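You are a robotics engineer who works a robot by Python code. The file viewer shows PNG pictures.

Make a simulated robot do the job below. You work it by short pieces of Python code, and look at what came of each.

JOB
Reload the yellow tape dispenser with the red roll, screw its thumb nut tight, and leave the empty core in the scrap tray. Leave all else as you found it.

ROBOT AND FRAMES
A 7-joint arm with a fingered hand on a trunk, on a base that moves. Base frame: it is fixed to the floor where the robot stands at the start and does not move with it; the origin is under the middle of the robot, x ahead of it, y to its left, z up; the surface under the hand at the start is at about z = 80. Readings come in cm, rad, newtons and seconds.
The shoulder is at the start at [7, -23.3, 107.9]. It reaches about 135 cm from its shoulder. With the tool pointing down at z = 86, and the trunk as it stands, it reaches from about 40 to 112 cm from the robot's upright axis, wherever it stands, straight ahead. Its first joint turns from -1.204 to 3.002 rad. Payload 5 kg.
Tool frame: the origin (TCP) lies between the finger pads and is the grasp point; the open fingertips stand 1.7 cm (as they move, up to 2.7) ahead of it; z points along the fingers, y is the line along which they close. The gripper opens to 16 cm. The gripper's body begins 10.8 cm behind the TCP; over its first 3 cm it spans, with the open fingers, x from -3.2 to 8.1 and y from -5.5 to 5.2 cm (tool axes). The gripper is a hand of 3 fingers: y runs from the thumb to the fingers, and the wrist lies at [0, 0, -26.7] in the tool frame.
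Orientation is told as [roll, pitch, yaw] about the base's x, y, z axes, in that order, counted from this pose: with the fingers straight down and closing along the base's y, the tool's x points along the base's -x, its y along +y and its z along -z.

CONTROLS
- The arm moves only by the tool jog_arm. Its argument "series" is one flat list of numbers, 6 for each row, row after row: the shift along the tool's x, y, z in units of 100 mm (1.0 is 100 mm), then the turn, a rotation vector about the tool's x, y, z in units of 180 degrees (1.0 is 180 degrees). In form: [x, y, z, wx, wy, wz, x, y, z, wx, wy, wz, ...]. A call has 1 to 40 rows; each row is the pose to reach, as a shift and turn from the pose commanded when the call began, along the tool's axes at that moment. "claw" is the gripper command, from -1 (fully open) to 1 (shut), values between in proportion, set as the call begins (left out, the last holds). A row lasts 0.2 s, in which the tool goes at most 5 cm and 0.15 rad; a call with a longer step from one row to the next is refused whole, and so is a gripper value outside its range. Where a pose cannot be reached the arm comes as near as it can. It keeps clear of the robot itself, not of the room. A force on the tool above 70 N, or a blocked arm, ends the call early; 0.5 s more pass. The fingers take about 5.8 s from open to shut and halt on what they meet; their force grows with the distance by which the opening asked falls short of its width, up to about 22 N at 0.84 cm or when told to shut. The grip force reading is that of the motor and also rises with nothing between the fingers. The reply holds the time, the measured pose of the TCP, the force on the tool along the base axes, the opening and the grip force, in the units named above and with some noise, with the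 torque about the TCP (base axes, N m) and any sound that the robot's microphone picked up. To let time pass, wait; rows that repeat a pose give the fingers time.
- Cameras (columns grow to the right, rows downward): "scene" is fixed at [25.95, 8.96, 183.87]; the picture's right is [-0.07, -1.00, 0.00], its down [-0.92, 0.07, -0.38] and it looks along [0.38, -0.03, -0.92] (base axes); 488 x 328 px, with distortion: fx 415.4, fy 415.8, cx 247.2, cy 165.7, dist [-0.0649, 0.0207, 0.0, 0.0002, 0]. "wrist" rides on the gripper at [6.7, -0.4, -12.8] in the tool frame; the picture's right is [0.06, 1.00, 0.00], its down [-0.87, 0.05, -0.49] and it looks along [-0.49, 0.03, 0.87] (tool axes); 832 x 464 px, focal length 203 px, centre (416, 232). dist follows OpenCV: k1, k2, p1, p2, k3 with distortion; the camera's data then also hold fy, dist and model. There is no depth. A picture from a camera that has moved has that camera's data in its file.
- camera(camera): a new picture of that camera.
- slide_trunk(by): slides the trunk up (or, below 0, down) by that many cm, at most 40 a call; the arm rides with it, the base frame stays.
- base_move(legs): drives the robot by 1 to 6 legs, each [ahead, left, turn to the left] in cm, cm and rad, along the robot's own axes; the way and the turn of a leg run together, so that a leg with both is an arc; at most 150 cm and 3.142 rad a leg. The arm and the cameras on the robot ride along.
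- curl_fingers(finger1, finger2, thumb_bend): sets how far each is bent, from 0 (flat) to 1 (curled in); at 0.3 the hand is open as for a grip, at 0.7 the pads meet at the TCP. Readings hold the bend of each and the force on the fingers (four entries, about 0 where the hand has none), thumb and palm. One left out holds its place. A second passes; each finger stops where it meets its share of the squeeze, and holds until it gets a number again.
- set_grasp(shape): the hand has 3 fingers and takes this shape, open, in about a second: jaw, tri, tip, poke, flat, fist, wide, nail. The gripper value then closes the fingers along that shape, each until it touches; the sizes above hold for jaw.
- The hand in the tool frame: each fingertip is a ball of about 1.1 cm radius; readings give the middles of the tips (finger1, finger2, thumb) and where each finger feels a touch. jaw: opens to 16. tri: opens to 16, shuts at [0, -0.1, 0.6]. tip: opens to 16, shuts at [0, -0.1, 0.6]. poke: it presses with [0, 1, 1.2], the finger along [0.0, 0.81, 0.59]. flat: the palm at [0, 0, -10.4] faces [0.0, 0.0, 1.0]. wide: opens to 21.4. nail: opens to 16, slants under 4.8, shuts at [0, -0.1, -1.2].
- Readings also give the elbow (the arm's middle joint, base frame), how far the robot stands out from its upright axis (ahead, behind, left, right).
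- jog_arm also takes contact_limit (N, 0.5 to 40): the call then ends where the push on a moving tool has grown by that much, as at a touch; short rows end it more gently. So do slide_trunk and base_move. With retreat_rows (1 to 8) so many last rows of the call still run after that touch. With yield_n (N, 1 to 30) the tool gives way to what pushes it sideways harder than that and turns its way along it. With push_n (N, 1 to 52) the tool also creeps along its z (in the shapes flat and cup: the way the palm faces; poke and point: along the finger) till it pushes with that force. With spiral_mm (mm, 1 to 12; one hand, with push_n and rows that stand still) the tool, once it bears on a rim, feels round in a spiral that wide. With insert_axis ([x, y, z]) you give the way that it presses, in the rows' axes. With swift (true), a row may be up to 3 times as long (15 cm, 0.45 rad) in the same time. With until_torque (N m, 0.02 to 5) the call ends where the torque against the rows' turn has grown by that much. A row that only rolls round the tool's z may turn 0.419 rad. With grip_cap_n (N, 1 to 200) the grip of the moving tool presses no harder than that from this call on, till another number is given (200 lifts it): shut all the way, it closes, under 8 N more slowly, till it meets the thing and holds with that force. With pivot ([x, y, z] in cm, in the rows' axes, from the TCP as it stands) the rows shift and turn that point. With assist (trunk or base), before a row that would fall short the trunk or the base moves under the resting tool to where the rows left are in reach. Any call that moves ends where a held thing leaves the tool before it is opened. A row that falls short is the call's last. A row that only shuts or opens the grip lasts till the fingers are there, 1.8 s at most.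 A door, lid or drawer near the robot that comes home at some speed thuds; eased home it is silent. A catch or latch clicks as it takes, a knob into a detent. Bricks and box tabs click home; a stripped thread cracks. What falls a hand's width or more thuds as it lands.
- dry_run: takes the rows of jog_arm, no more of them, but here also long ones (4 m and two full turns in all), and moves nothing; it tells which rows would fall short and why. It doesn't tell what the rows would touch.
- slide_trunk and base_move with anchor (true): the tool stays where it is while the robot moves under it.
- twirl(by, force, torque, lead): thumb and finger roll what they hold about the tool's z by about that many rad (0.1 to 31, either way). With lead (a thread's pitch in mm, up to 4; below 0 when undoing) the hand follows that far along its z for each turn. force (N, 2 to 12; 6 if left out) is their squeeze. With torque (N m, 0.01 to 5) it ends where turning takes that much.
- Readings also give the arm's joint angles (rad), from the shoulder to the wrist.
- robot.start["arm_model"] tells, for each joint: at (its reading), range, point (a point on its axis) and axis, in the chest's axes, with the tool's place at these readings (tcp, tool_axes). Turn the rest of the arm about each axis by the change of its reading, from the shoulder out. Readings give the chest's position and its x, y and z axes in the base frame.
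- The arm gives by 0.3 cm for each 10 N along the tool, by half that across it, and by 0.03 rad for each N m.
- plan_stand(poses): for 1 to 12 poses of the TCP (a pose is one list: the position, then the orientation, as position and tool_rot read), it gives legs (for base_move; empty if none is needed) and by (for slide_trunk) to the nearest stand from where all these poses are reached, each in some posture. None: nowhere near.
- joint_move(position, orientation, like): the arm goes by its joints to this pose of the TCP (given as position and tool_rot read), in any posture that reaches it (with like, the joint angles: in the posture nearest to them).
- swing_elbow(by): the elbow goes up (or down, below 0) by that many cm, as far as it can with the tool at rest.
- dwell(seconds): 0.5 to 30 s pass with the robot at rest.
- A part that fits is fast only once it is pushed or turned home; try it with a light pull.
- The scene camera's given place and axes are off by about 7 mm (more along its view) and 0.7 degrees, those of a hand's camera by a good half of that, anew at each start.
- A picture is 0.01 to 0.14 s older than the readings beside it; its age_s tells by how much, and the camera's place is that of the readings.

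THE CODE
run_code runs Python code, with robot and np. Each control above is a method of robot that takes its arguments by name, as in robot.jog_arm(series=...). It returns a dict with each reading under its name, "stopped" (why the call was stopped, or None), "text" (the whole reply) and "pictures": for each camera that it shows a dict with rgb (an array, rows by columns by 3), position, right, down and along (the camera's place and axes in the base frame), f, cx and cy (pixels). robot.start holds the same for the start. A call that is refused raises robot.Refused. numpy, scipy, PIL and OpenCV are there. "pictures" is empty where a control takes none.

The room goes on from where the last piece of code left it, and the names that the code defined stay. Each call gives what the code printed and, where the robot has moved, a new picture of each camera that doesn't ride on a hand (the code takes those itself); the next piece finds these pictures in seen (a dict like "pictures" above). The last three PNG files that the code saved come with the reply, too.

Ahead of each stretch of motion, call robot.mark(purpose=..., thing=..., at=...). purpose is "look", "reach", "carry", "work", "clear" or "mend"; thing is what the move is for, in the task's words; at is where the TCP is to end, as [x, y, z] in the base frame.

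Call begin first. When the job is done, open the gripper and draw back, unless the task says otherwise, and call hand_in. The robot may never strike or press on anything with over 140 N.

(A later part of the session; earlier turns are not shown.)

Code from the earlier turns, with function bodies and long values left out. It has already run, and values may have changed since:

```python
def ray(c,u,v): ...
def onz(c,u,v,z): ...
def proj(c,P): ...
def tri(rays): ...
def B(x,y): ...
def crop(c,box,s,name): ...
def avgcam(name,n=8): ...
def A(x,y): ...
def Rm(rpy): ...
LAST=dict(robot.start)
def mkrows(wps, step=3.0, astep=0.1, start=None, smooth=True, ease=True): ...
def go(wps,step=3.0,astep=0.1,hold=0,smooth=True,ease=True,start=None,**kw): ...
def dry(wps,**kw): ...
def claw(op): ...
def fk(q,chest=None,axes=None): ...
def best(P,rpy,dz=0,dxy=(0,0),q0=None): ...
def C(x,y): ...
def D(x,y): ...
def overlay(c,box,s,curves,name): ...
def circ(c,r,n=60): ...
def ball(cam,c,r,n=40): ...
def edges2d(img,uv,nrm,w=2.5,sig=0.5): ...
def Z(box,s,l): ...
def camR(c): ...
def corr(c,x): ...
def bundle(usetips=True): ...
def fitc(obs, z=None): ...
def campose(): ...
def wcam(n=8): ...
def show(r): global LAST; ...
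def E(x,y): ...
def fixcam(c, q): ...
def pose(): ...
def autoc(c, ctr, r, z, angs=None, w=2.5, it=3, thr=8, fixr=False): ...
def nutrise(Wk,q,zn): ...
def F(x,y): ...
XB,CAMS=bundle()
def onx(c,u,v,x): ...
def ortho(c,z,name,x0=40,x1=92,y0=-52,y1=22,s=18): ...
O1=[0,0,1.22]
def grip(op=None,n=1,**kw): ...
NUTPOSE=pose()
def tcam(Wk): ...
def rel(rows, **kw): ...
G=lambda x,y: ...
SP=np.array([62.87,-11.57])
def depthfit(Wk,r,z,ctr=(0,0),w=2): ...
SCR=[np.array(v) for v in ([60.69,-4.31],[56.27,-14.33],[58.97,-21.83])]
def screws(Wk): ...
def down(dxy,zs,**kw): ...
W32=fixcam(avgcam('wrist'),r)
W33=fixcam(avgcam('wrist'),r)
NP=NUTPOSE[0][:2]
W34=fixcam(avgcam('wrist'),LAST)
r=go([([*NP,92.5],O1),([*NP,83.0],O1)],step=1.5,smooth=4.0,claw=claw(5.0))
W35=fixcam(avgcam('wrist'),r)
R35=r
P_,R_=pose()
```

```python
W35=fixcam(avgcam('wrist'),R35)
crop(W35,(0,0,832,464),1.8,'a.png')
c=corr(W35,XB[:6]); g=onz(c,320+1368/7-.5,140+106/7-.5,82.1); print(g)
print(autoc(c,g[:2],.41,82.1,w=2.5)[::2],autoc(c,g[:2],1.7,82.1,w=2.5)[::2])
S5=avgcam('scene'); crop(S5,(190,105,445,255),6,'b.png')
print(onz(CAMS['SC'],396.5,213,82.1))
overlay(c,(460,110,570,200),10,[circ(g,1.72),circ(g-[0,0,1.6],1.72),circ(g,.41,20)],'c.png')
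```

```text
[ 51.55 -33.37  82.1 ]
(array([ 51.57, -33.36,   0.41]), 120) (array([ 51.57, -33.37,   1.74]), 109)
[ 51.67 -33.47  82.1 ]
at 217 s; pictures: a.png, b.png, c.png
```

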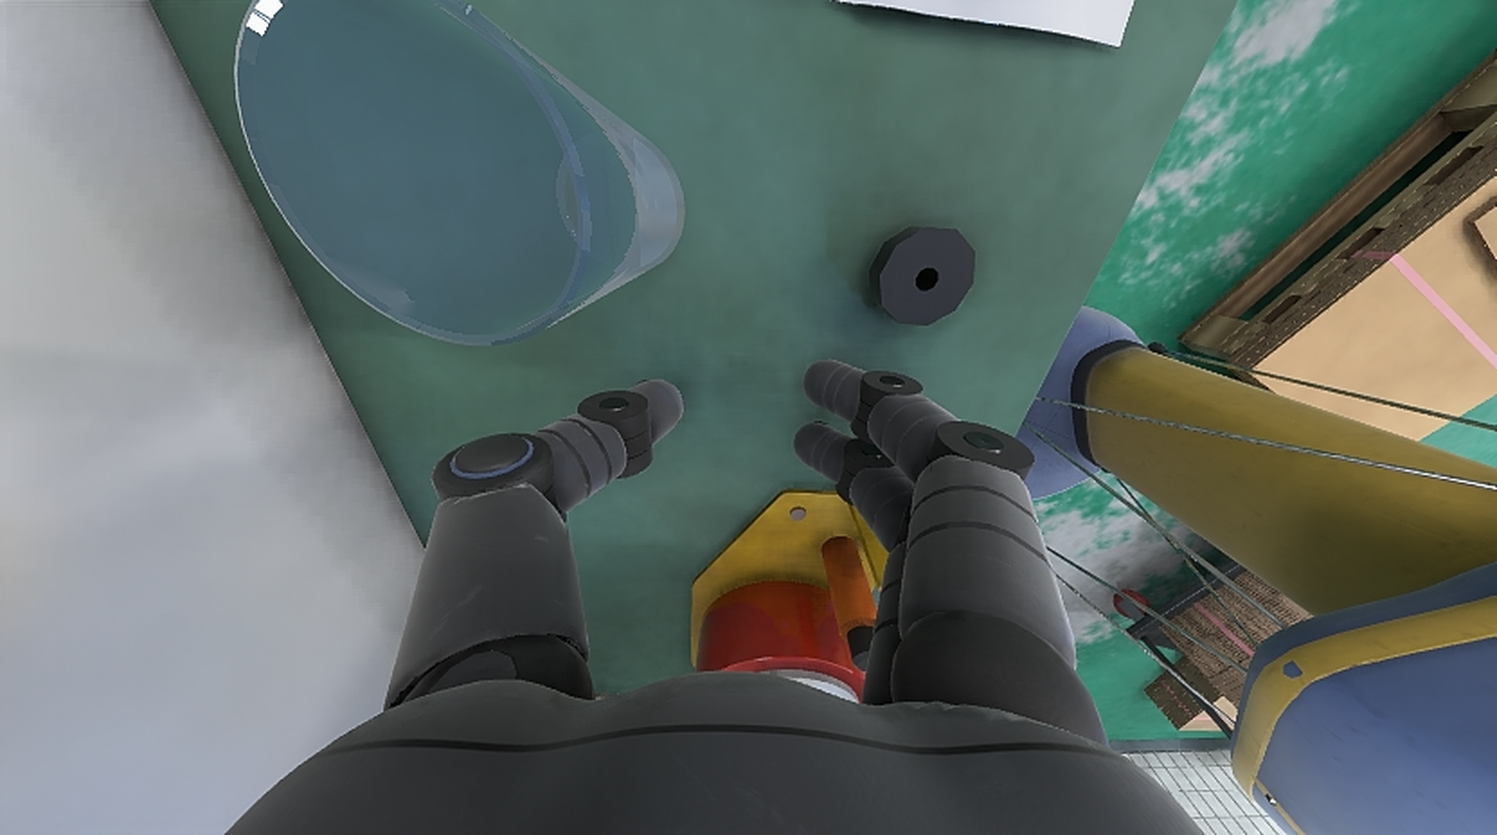

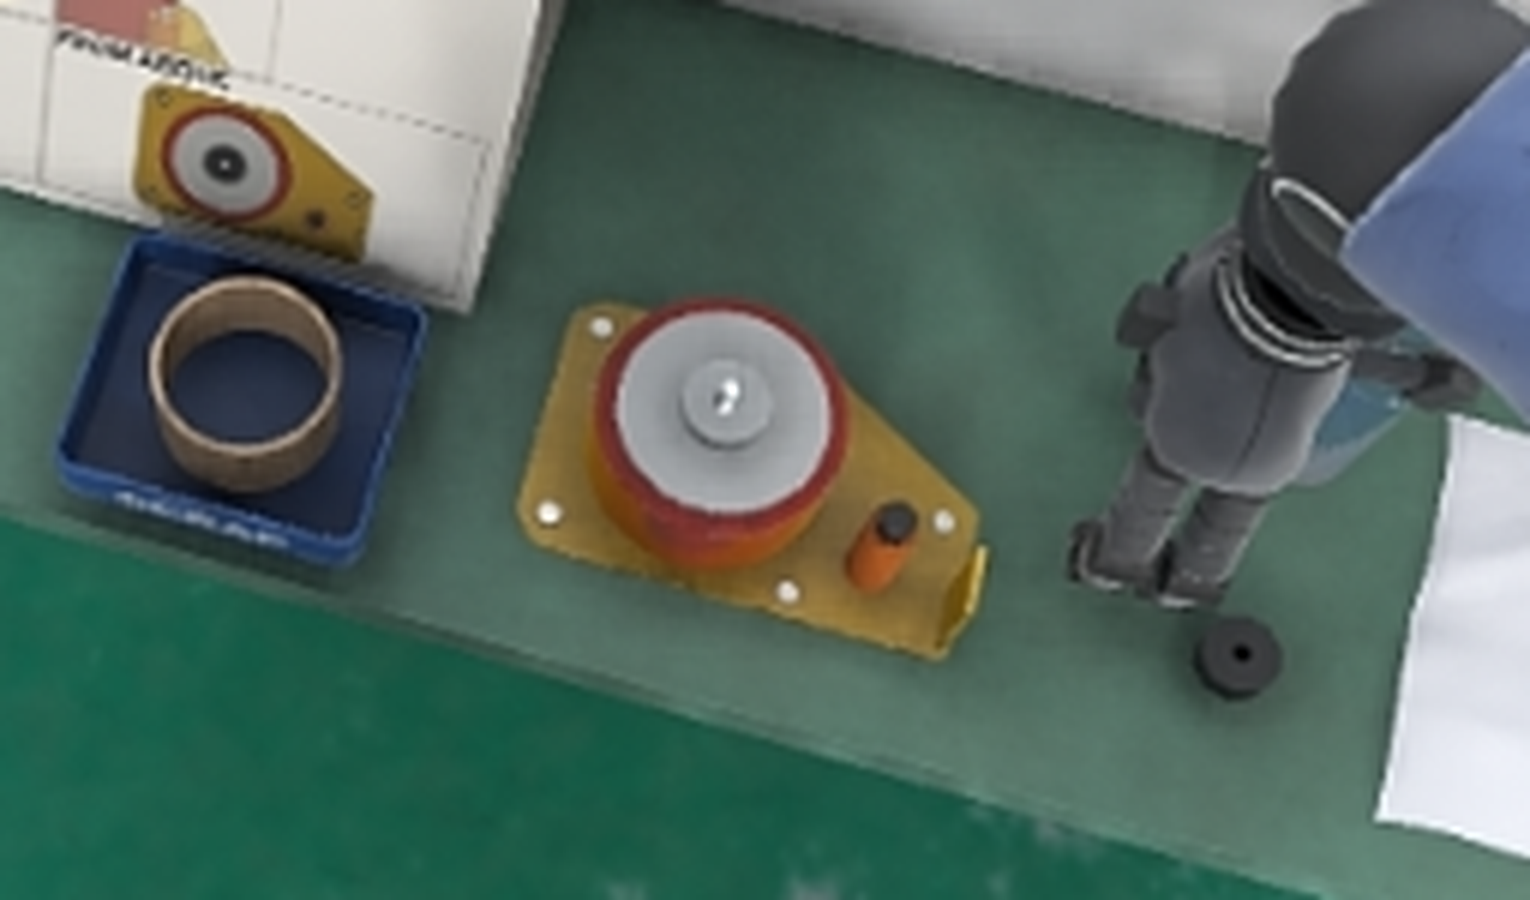

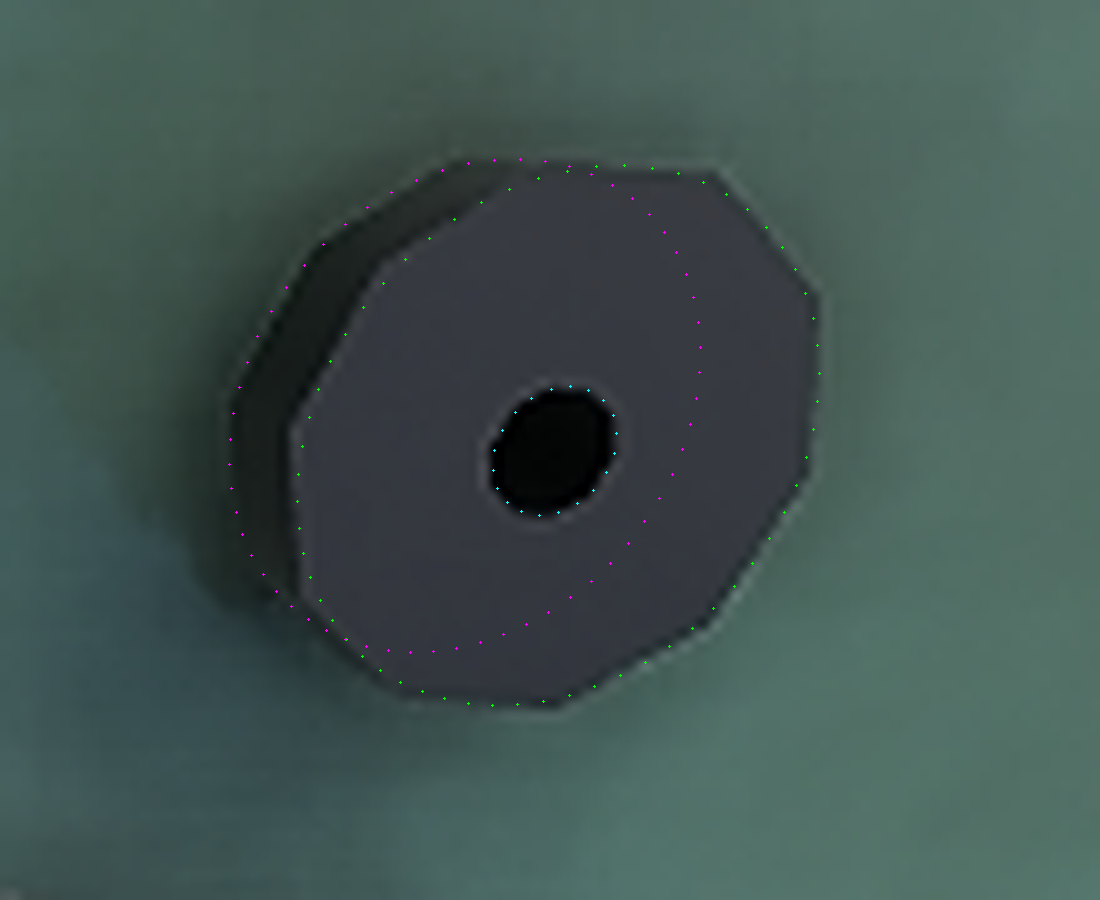

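```python
NP=np.array([51.57,-33.37])
V=np.array([onz(c,*uv,82.1)[:2] for uv in Z((460,110),10,[(715,170),(822,295),(810,472),(715,625),(557,710),(395,692),(300,595),(291,430),(378,262)])])-NP
ph=np.angle(np.mean(np.exp(10j*np.arctan2(V[:,1],V[:,0]))))/10
ys=ph+np.pi/10+np.pi/2+np.arange(-5,6)*np.pi/5; yw=float(ys[(ys>=1.55)][0]); print(ys,yw)
O4=[0,0,yw]
robot.mark(purpose='mend',thing='thumb nut',at=[*NP,81.95])
P_,R_=pose()
r=go([([59.0,-30.3,85.4],[0,0,1.35]),([*NP,85.6],O4),([*NP,83.9],O4)],step=1.5,smooth=1.5)
W36=fixcam(avgcam('wrist'),r); R36=r
crop(W36,(0,0,832,464),1.8,'a.png')
P_,R_=pose(); h=autoc(tcam(W36),[0,0],.41,P_[2]-82.1,w=4)[0]; print(P_,'nut hole',h)
```

```text
[-0.99 -0.36  0.27  0.89  1.52  2.15  2.78  3.41  4.04  4.66  5.29] 2.1509782376242574
clock: 219.6
position: [51.55, -33.36, 83.77]
tool_rot: [-0.002, 0.003, 2.152]
ft_force: [0.4, 0.3, -0.3]
ft_torque: [0.01, 0.01, 0.0]
opening: 5.03
grasp_force: 0.1
shape: tip
bend: [0.58, 0.58, 0.58]
finger forces: [0.0, 0.1, 0.0, 0.0, 0.1, 0.0]
fingertips: [[1.5, 3.6, 0.6], [-1.47, 3.49, 0.58], [0.04, -3.67, 0.46]]
joint angles: [0.3, 2.248, -0.658, 2.19, -0.969, 0.36, -1.55]
joints allow a turn about the tool's z of: [4.538, -1.396]
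  by camera: [ 51.57 -33.37  83.86] [-0.0044, 0.004, 2.1531] 

[ 51.56 -33.36  83.81] nut hole [0.02 0.03 0.4 ]
at 220 s; pictures: scene, a.png
```

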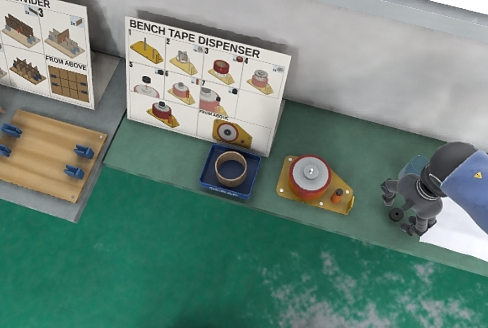

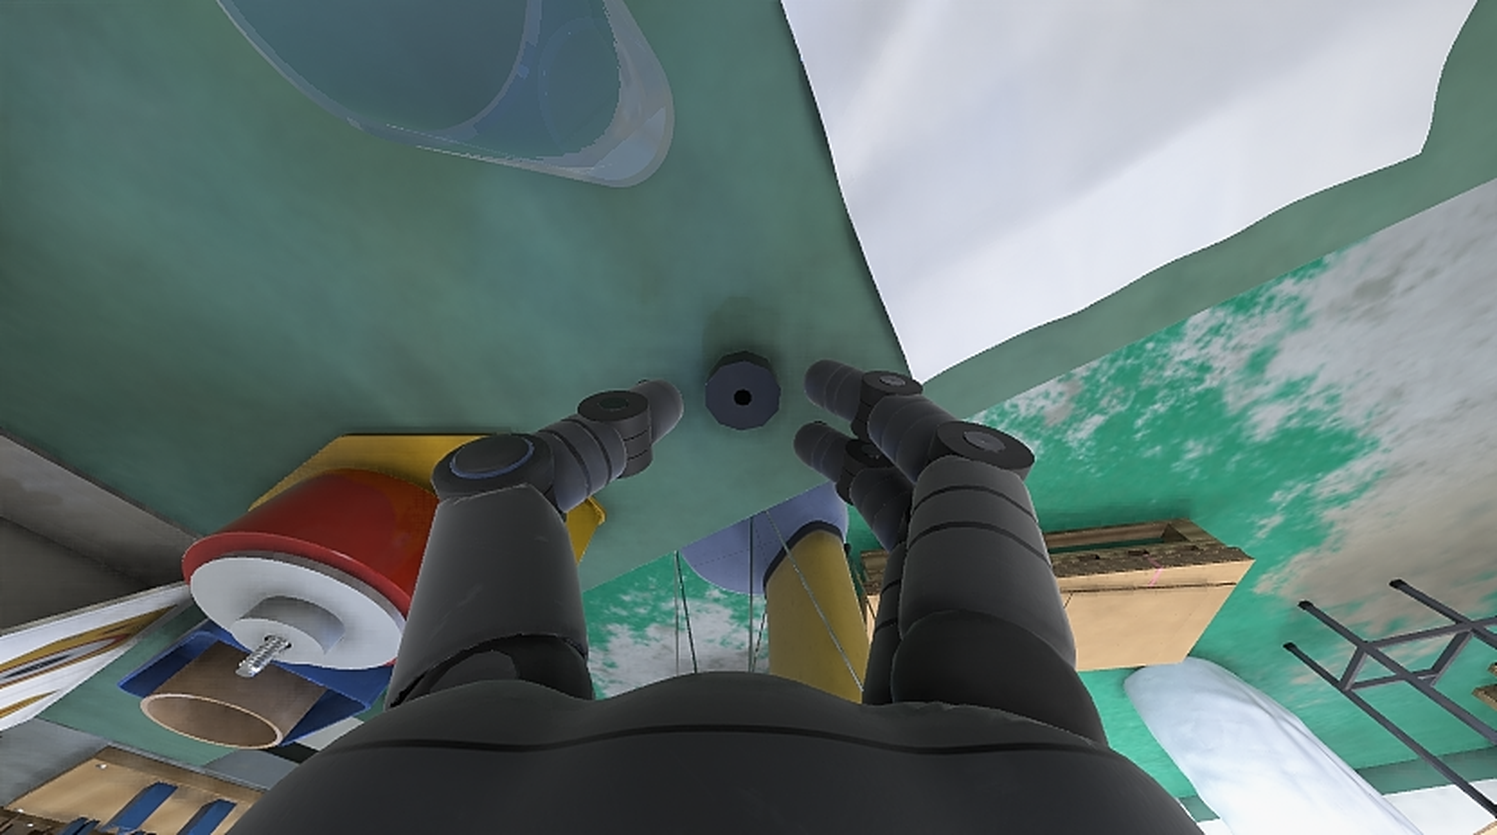

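```python
robot.mark(purpose='reach',thing='thumb nut',at=[*NP,81.95])
r=down([0,0],[.5,1.0,1.5,1.85],claw=claw(4.4),contact_limit=3)
r=grip(None,grip_cap_n=10)
W37=fixcam(avgcam('wrist'),r); R37=r
P_,R_=pose(); zn=P_[2]-82.1; h=autoc(tcam(W37),[0,0],.41,zn,w=4)[0]; print(P_,'nut hole',h,autoc(tcam(W37),h[:2],1.72,zn,w=2,thr=3)[::2])
overlay(tcam(W37),(360,180,470,270),12,[circ([*h[:2],zn],1.74),circ([*h[:2],zn+1.6],1.74)],'a.png')
```

```text
clock: 220.9
position: [51.55, -33.54, 81.9]
tool_rot: [-0.002, 0.003, 2.152]
ft_force: [0.4, 0.1, -0.4]
ft_torque: [0.01, 0.0, 0.02]
opening: 4.44
grasp_force: 0.1
shape: tip
bend: [0.59, 0.59, 0.59]
finger forces: [0.0, 0.1, 0.1, 0.0, 0.0, 0.0]
fingertips: [[1.38, 3.24, 0.64], [-1.46, 3.2, 0.51], [-0.06, -3.45, 0.47]]
joint angles: [0.293, 2.224, -0.677, 2.192, -0.958, 0.325, -1.548]
joints allow a turn about the tool's z of: [4.538, -1.396]
  by camera: [ 51.58 -33.41  82.03] [-0.0045, 0.0025, 2.1525] 

clock: 222.4
position: [51.55, -33.51, 81.93]
tool_rot: [-0.002, 0.004, 2.152]
ft_force: [-0.1, 0.0, -0.4]
mean force: [0.19, 0.12, 0.13]
ft_torque: [0.03, 0.02, -0.03]
opening: 2.87
grasp_force: 7.4
shape: tip
bend: [0.63, 0.63, 0.62]
finger forces: [2.0, 2.9, 0.0, 0.0, 5.1, 0.1]
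fingertips: [[1.44, 2.35, 0.57], [-1.42, 2.42, 0.65], [-0.03, -2.62, 0.4]]
touch: [[1.02, 1.49, 0.6], [-1.0, 1.65, 0.59], [0.04, -1.64, 0.53]]
joint angles: [0.293, 2.225, -0.675, 2.192, -0.958, 0.325, -1.548]
joints allow a turn about the tool's z of: [4.538, -1.396]
  by camera: [ 51.59 -33.38  82.07] [-0.0045, 0.003, 2.1524] 

[ 51.57 -33.45  82.  ] nut hole [-0.03  0.18  0.41] (array([-0.02,  0.19,  1.75]), 110)
at 222 s; pictures: scene, a.png
```

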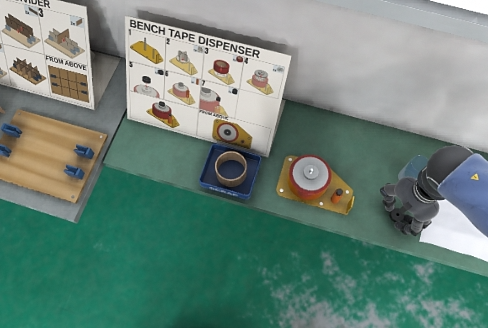

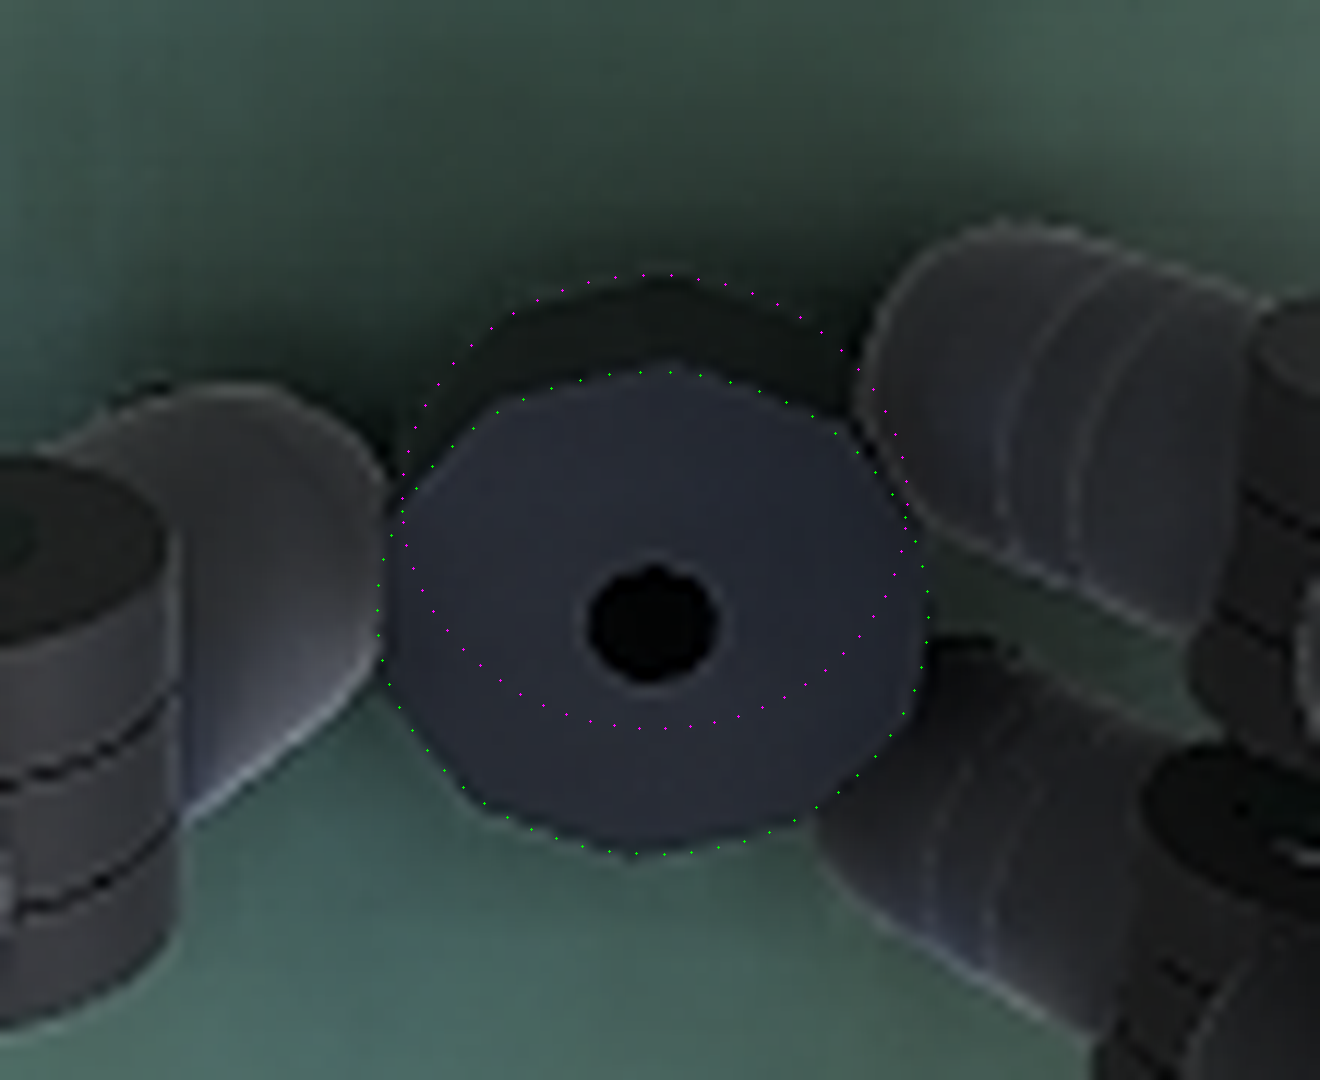

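```python
robot.mark(purpose='carry',thing='thumb nut',at=[*SP,89.9])
O5=[-0.003,0.003,2.152]
T_=SP-(Rm(O5)@np.r_[h[:2],0])[:2]
r=go([([*P_[:2],93.5],O5),([*T_,94.2],O5),([*T_,91.5],O5)],step=2.0,smooth=2.2)
W38=fixcam(avgcam('wrist'),r); R38=r
crop(W38,(290,80,550,300),6,'a.png')
P_,R_=pose(); h=autoc(tcam(W38),h[:2],.41,zn,w=3)[0]; print('hole',h,P_+R_@np.r_[h[:2],1.9])
SCR4=SCR+[np.array([69.44,-7.69])]
for Wk in (W34,W38):
    c=corr(Wk,XB[:6])
    print('roll',autoc(c,SP,5.43,85.9,w=2.5)[::2],'disc',autoc(c,SP,4.62,86.2,w=2.5)[::2],'s4',autoc(c,SCR4[2],.45,80.72)[::2],'s1',autoc(c,SCR4[3],.45,80.72,thr=0)[::2])
c=corr(W34,XB[:6]); print('spindle',autoc(c,SP,.3,88.9,w=2)[::2],'boss',autoc(c,SP,1.9,87.3,w=2,thr=4)[::2])
```

```text
clock: 226.8
position: [63.02, -11.5, 91.41]
tool_rot: [-0.001, 0.004, 2.151]
ft_force: [0.2, 0.2, 0.7]
ft_torque: [0.0, -0.01, 0.0]
opening: 2.78
grasp_force: 10.3
shape: tip
bend: [0.64, 0.64, 0.63]
finger forces: [3.7, 4.4, 0.0, 0.1, 8.5, 0.0]
fingertips: [[1.44, 2.35, 0.57], [-1.51, 2.29, 0.59], [-0.03, -2.62, 0.4]]
touch: [[1.09, 1.58, 0.64], [-0.96, 1.65, 0.66], [0.09, -1.65, 0.49]]
joint angles: [-0.148, 2.307, 0.068, 2.206, -1.007, 0.489, -1.091]
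joints allow a turn about the tool's z of: [4.014, -1.92]
  by camera: [ 63.03 -11.38  91.36] [-0.0026, 0.0043, 2.1505] 

hole [-0.04  0.17  0.41] [ 62.86 -11.51  89.48]
roll (array([ 62.87, -11.66,   5.41]), 102) disc (array([ 62.91, -11.62,   4.63]), 120) s4 (array([ 58.92, -21.85,   0.45]), 120) s1 (array([ 58.31, -19.37,  16.22]), 25)
roll (array([ 62.98, -11.63,   5.42]), 73) disc (array([ 62.86, -11.52,   4.63]), 69) s4 (array([ 58.89, -21.8 ,   0.44]), 120) s1 (array([69.47, -7.62,  0.44]), 120)
spindle (array([ 62.85, -11.63,   0.3 ]), 120) boss (array([ 62.91, -11.62,   1.9 ]), 114)
at 227 s; pictures: scene, a.png
```

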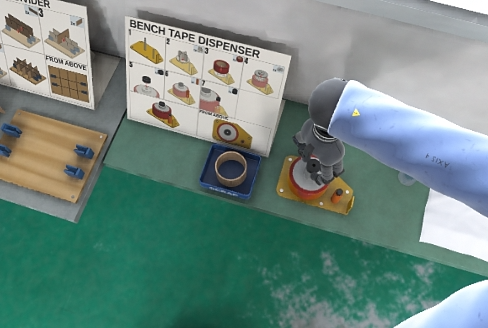

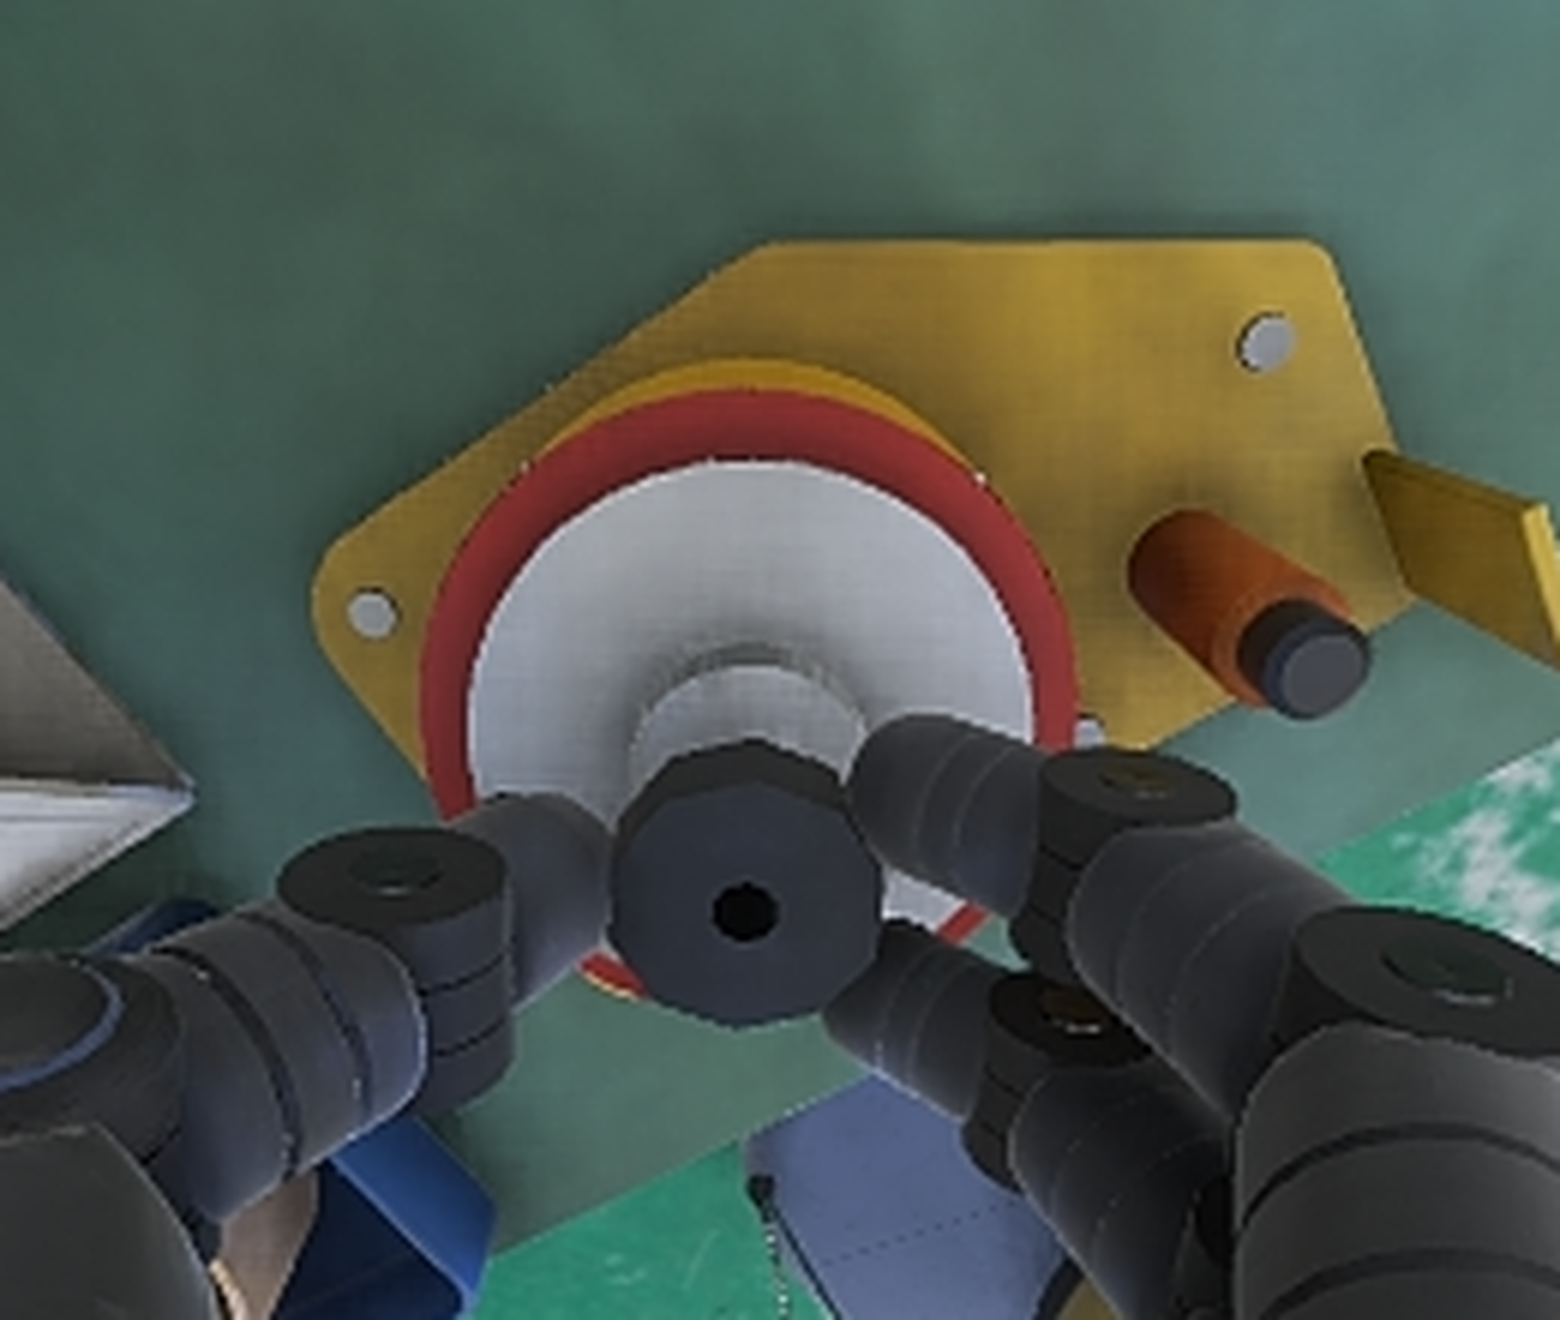

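```python
r=down([-0.02,-0.05],np.arange(.2,1.91,.17),contact_limit=3)
W39=fixcam(avgcam('wrist'),r); R39=r
crop(W39,(320,140,520,290),7,'a.png')
def nutinfo(Wk):
    P_,R_=pose(); t=tcam(Wk); hh=autoc(t,[0,0.1],.41,-.1,w=4)[0]
    c=corr(Wk,XB[:6]); d=autoc(c,SP,4.62,86.2,w=3)
    q=P_+R_@np.r_[hh[:2],-.1]; o_=c['position']; dd=q-o_; ax=d[0][:2]-[.04,0]; P=o_+dd*(((ax-o_[:2])@dd[:2])/(dd[:2]@dd[:2]))
    print('tcp',P_,'hole(tool)',hh,'->',q,'disc',d[0],d[2],'nut top if on axis',P)
nutinfo(W39)
```

```text
clock: 229.6
position: [63.02, -11.6, 89.66]
tool_rot: [-0.002, 0.004, 2.152]
ft_force: [3.3, -1.4, -0.4]
ft_torque: [0.01, 0.04, -0.02]
opening: 2.82
grasp_force: 9.4
shape: tip
bend: [0.64, 0.64, 0.62]
finger forces: [4.0, 3.8, 0.0, 0.1, 9.8, 0.1]
fingertips: [[1.44, 2.38, 0.7], [-1.45, 2.18, 0.54], [0.06, -2.62, 0.45]]
touch: [[1.11, 1.58, 0.58], [-0.92, 1.49, 0.62], [0.05, -1.65, 0.45]]
joint angles: [-0.166, 2.292, 0.063, 2.218, -0.997, 0.456, -1.084]
joints allow a turn about the tool's z of: [4.014, -1.92]
stopped in row 11: the force on the tool changed by as much as was asked; the commanded pose now lies on the row's line, as far along as the tool got
  by camera: [ 62.95 -11.31  89.67] [-0.0021, 0.0021, 2.1518] 

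tcp [ 62.98 -11.45  89.67] hole(tool) [0.   0.09 0.41] -> [ 62.92 -11.5   89.77] disc [ 62.9  -11.55   4.63] 87 nut top if on axis [ 62.92 -11.51  89.77]
at 230 s; pictures: scene, a.png
```

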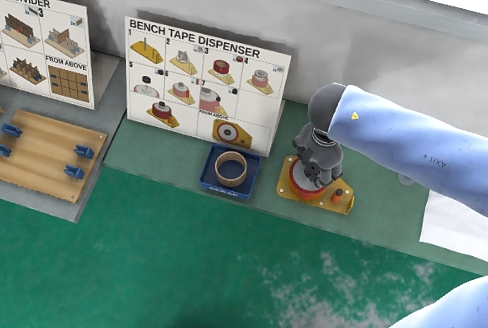

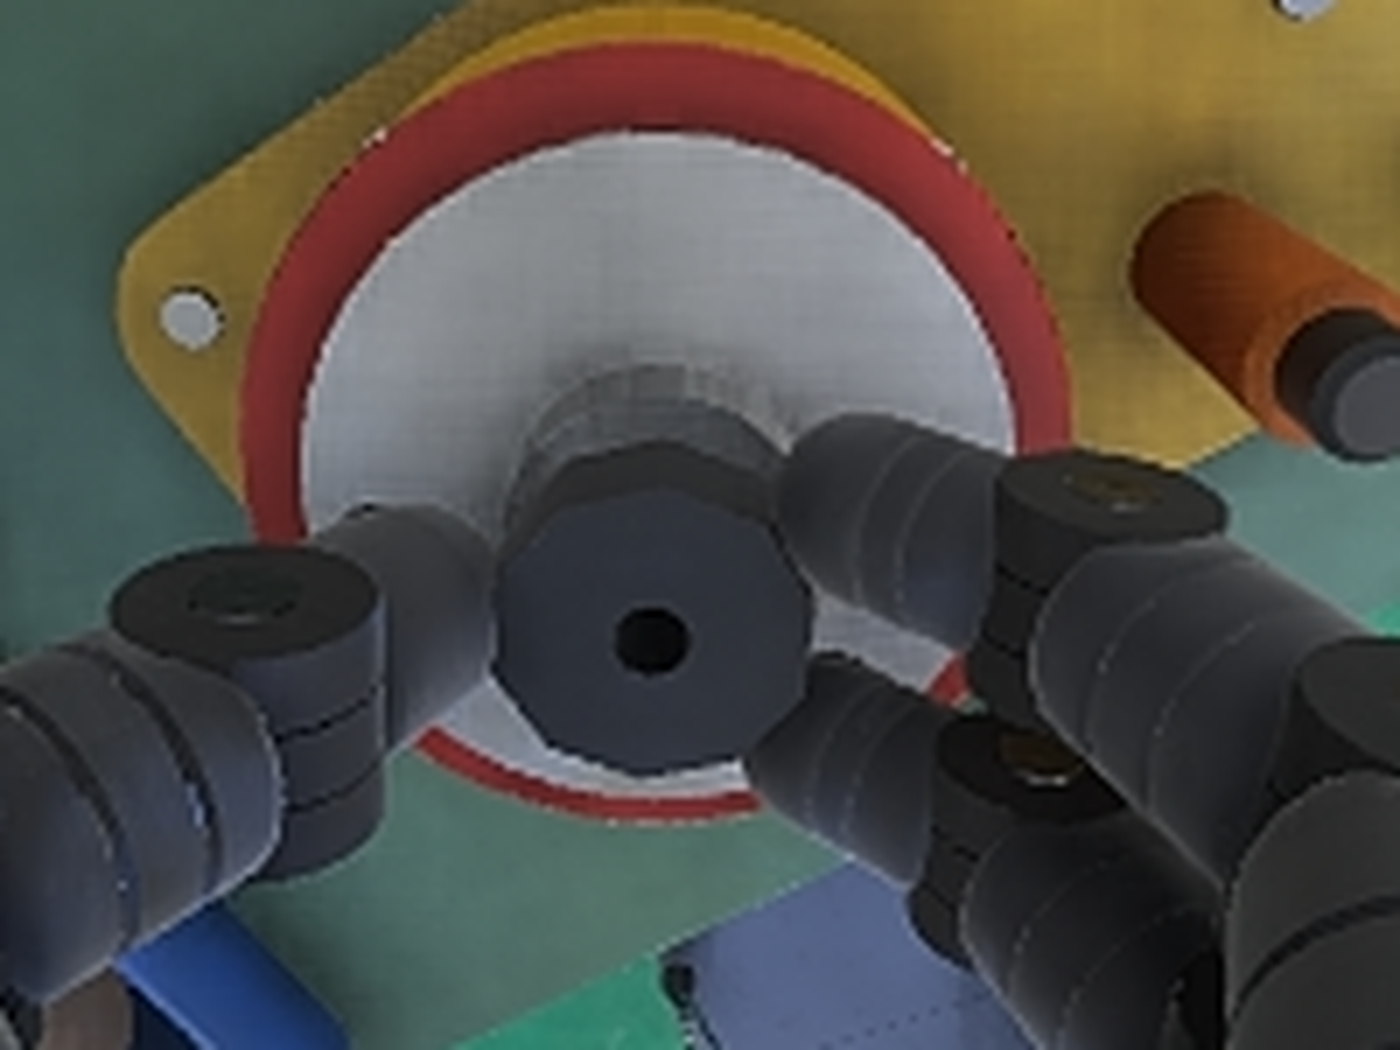

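```python
robot.mark(purpose='work',thing='thumb nut',at=[*SP,89.2])
try:
    r=rel([[0,0,0,0,0,a] for a in np.r_[.15,np.arange(.4,3.5,.3)]],push_n=3,until_torque=0.3,pivot=[0.03,0.07,0])
except robot.Refused as e:
    print('refused',e)
W40=fixcam(avgcam('wrist'),LAST); R40=LAST
crop(W40,(320,140,520,290),7,'a.png'); nutinfo(W40)
```

```text
clock: 232.9
position: [62.74, -11.54, 89.54]
tool_rot: [0.003, -0.003, -1.247]
ft_force: [-0.9, -0.9, 2.0]
ft_torque: [0.01, -0.03, 0.0]
opening: 2.82
grasp_force: 9.9
shape: tip
bend: [0.64, 0.64, 0.62]
finger forces: [4.1, 4.7, 0.0, 0.0, 9.2, 0.0]
fingertips: [[1.44, 2.38, 0.7], [-1.45, 2.18, 0.54], [0.04, -2.51, 0.43]]
touch: [[1.11, 1.65, 0.61], [-0.97, 1.56, 0.64], [0.01, -1.7, 0.46]]
joint angles: [-0.206, 2.136, 0.225, 2.21, -1.21, 0.415, 2.285]
joints allow a turn about the tool's z of: [0.698, -5.236]
  by camera: [ 62.84 -11.61  89.61] [0.0038, -0.0027, -1.246] 

tcp [ 62.79 -11.57  89.57] hole(tool) [-0.04  0.11  0.41] -> [ 62.91 -11.58  89.67] disc [ 62.88 -11.56   4.63] 89 nut top if on axis [ 62.89 -11.54  89.76]
at 233 s; pictures: scene, a.png
```

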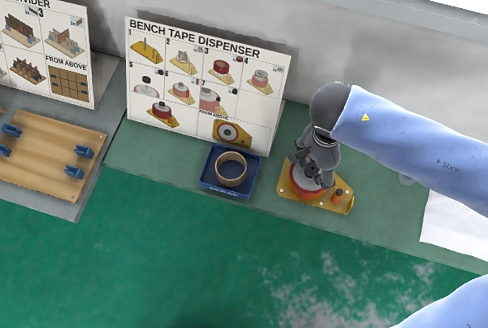

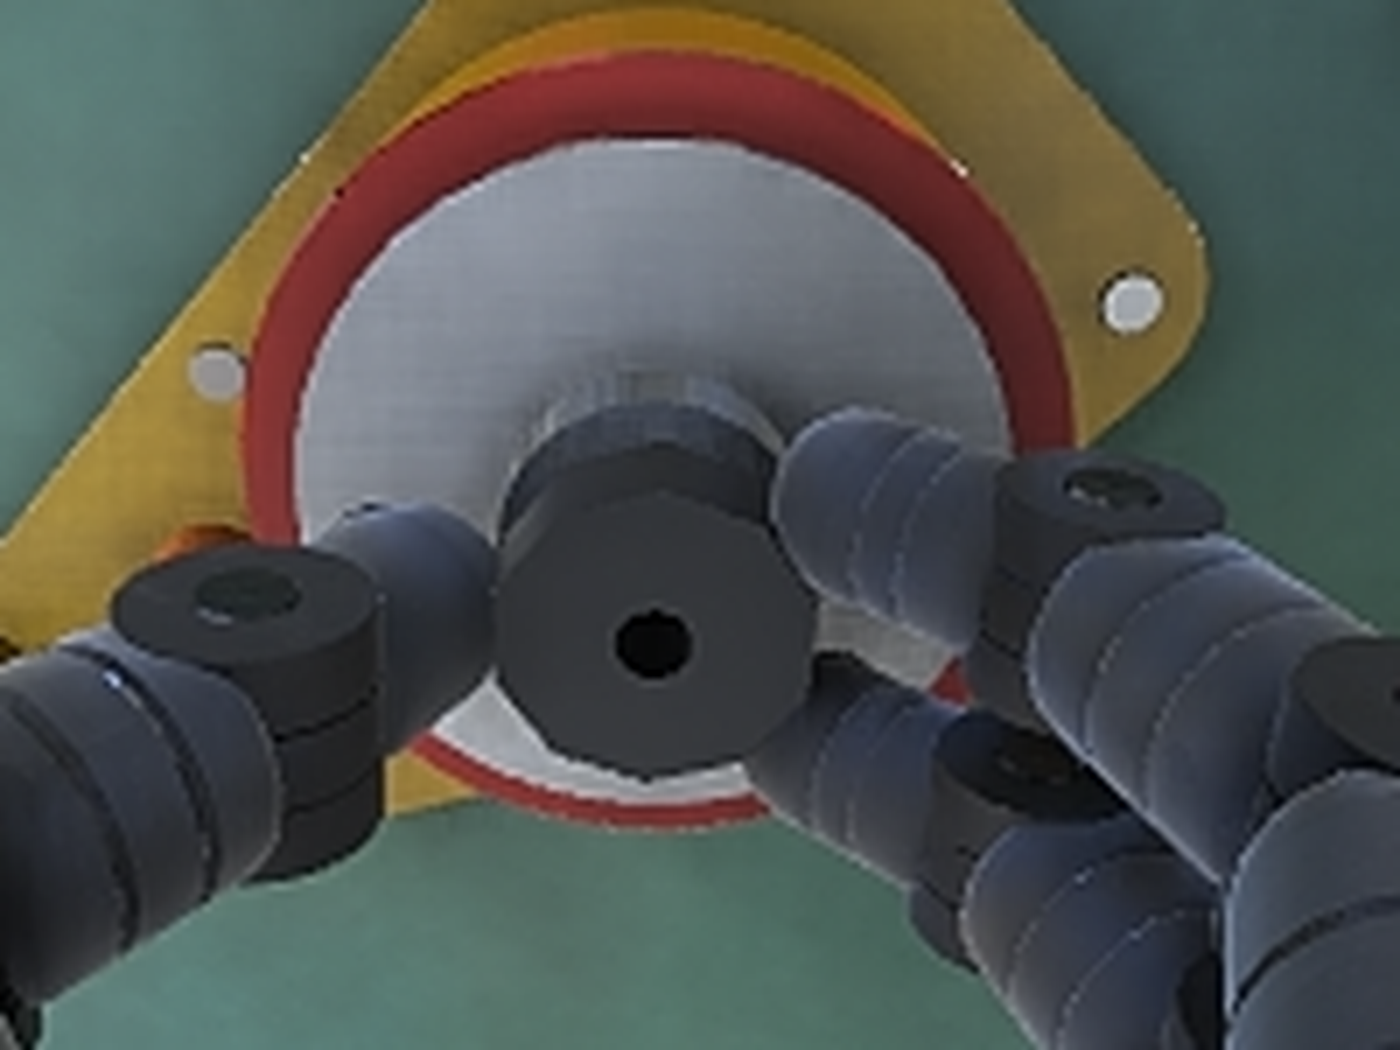

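```python
r=robot.twirl(by=28,force=8,lead=1.25,torque=0.25); show(r); print(r['stopped'])
W41=fixcam(avgcam('wrist'),r); R41=r
crop(W41,(320,140,520,290),7,'a.png'); nutinfo(W41)
```

```text
clock: 295.9
position: [62.91, -11.71, 89.16]
tool_rot: [-0.001, -0.004, 0.344]
ft_force: [0.2, -0.4, 0.5]
mean force: [-0.54, 0.67, -0.32]
ft_torque: [-0.02, 0.01, 0.01]
opening: 3.74
grasp_force: 0.1
shape: tip
bend: [0.61, 0.61, 0.6]
finger forces: [0.1, 0.0, 0.0, 0.0, 0.1, 0.1]
fingertips: [[1.53, 2.89, 0.74], [-1.51, 2.89, 0.62], [0.02, -3.09, 0.56]]
joint angles: [-0.185, 2.189, 0.15, 2.215, -1.126, 0.424, 0.7]
fingers rolled: 14.12
strokes: 9
  by camera: [ 62.77 -11.66  89.15] [-0.0005, -0.0039, 0.3437] 

None
tcp [ 62.84 -11.69  89.16] hole(tool) [-0.31  0.09  0.41] -> [ 63.1  -11.5   89.26] disc [ 62.96 -11.57   4.63] 85 nut top if on axis [ 62.92 -11.57  89.59]
at 296 s; pictures: scene, a.png
```

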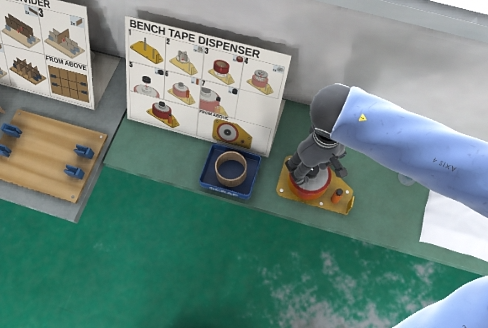

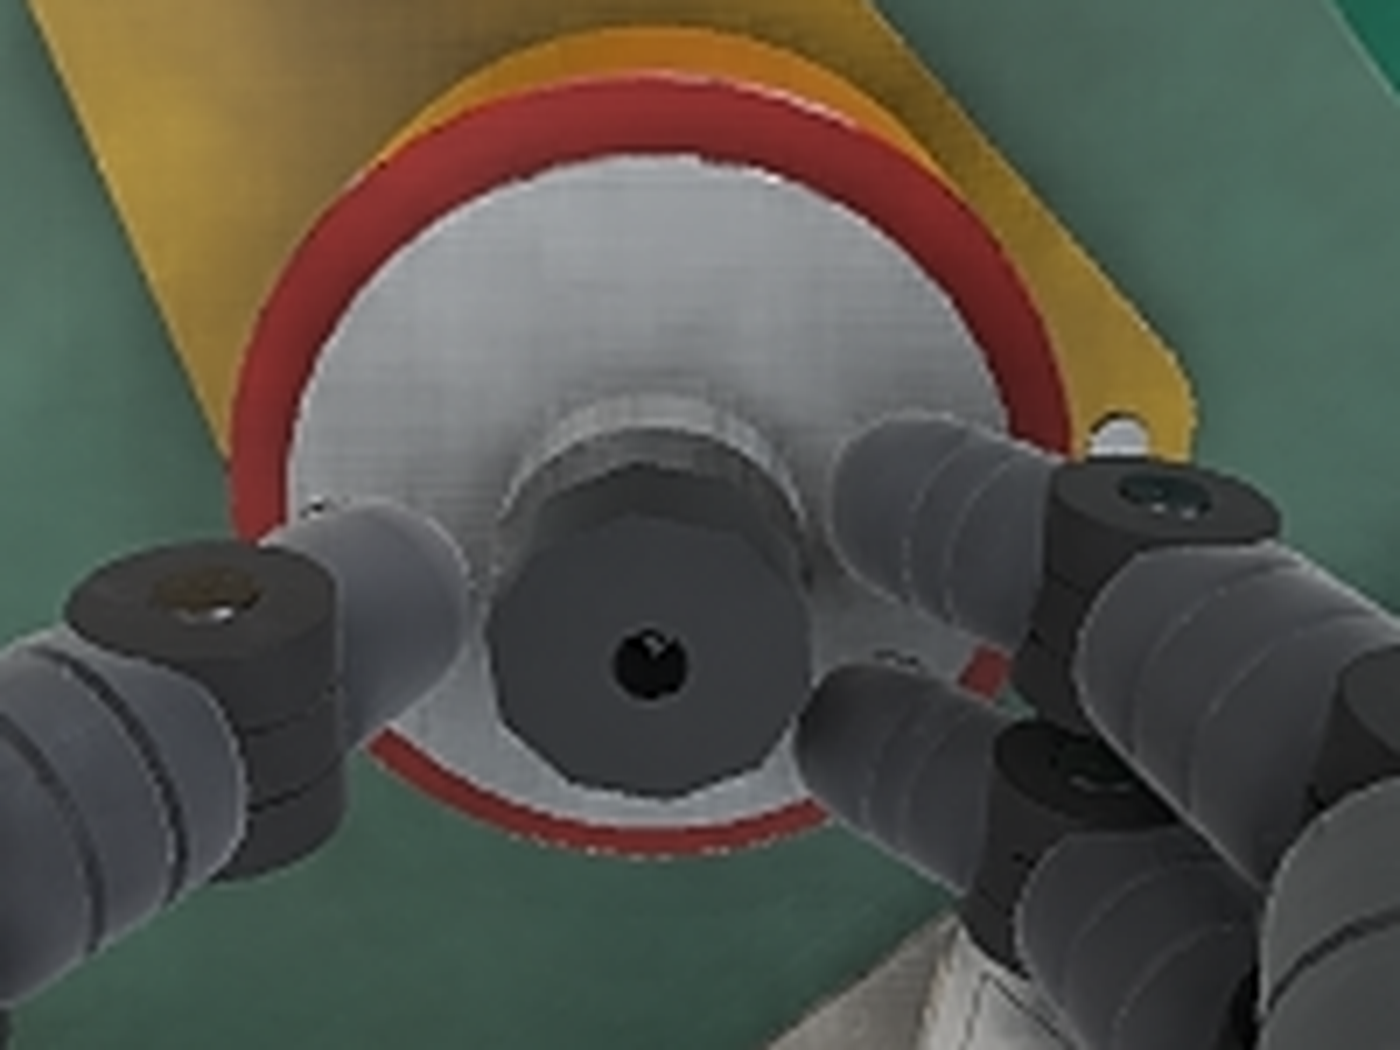

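```python
r=robot.twirl(by=16,force=8,lead=1.25,torque=0.25); show(r); print(r['stopped'])
W42=fixcam(avgcam('wrist'),r); R42=r
crop(W42,(320,140,520,290),8,'a.png'); nutinfo(W42)
```

```text
clock: 326.9
position: [62.65, -11.76, 88.97]
tool_rot: [-0.003, -0.001, -0.921]
ft_force: [-0.4, 0.1, 0.6]
mean force: [-0.76, 0.84, -0.15]
ft_torque: [-0.01, 0.0, -0.01]
opening: 3.27
grasp_force: 0.1
shape: tip
bend: [0.62, 0.61, 0.62]
finger forces: [0.0, 0.0, 0.0, 0.0, 0.0, 0.0]
fingertips: [[1.54, 2.66, 0.65], [-1.54, 2.79, 0.72], [-0.01, -2.99, 0.46]]
joint angles: [-0.208, 2.147, 0.206, 2.211, -1.189, 0.414, 1.96]
fingers rolled: 7.575
strokes: 5
stopped: the twist at the wrist rose to the torque asked for
  by camera: [ 62.58 -11.78  89.08] [-0.0047, -0.0012, -0.9209] 

the twist at the wrist rose to the torque asked for
tcp [ 62.62 -11.77  89.03] hole(tool) [0.12 0.23 0.23] -> [ 62.73 -11.54  89.13] disc [ 62.79 -11.67   4.62] 95 nut top if on axis [ 62.8  -11.63  88.91]
at 327 s; pictures: scene, a.png
```

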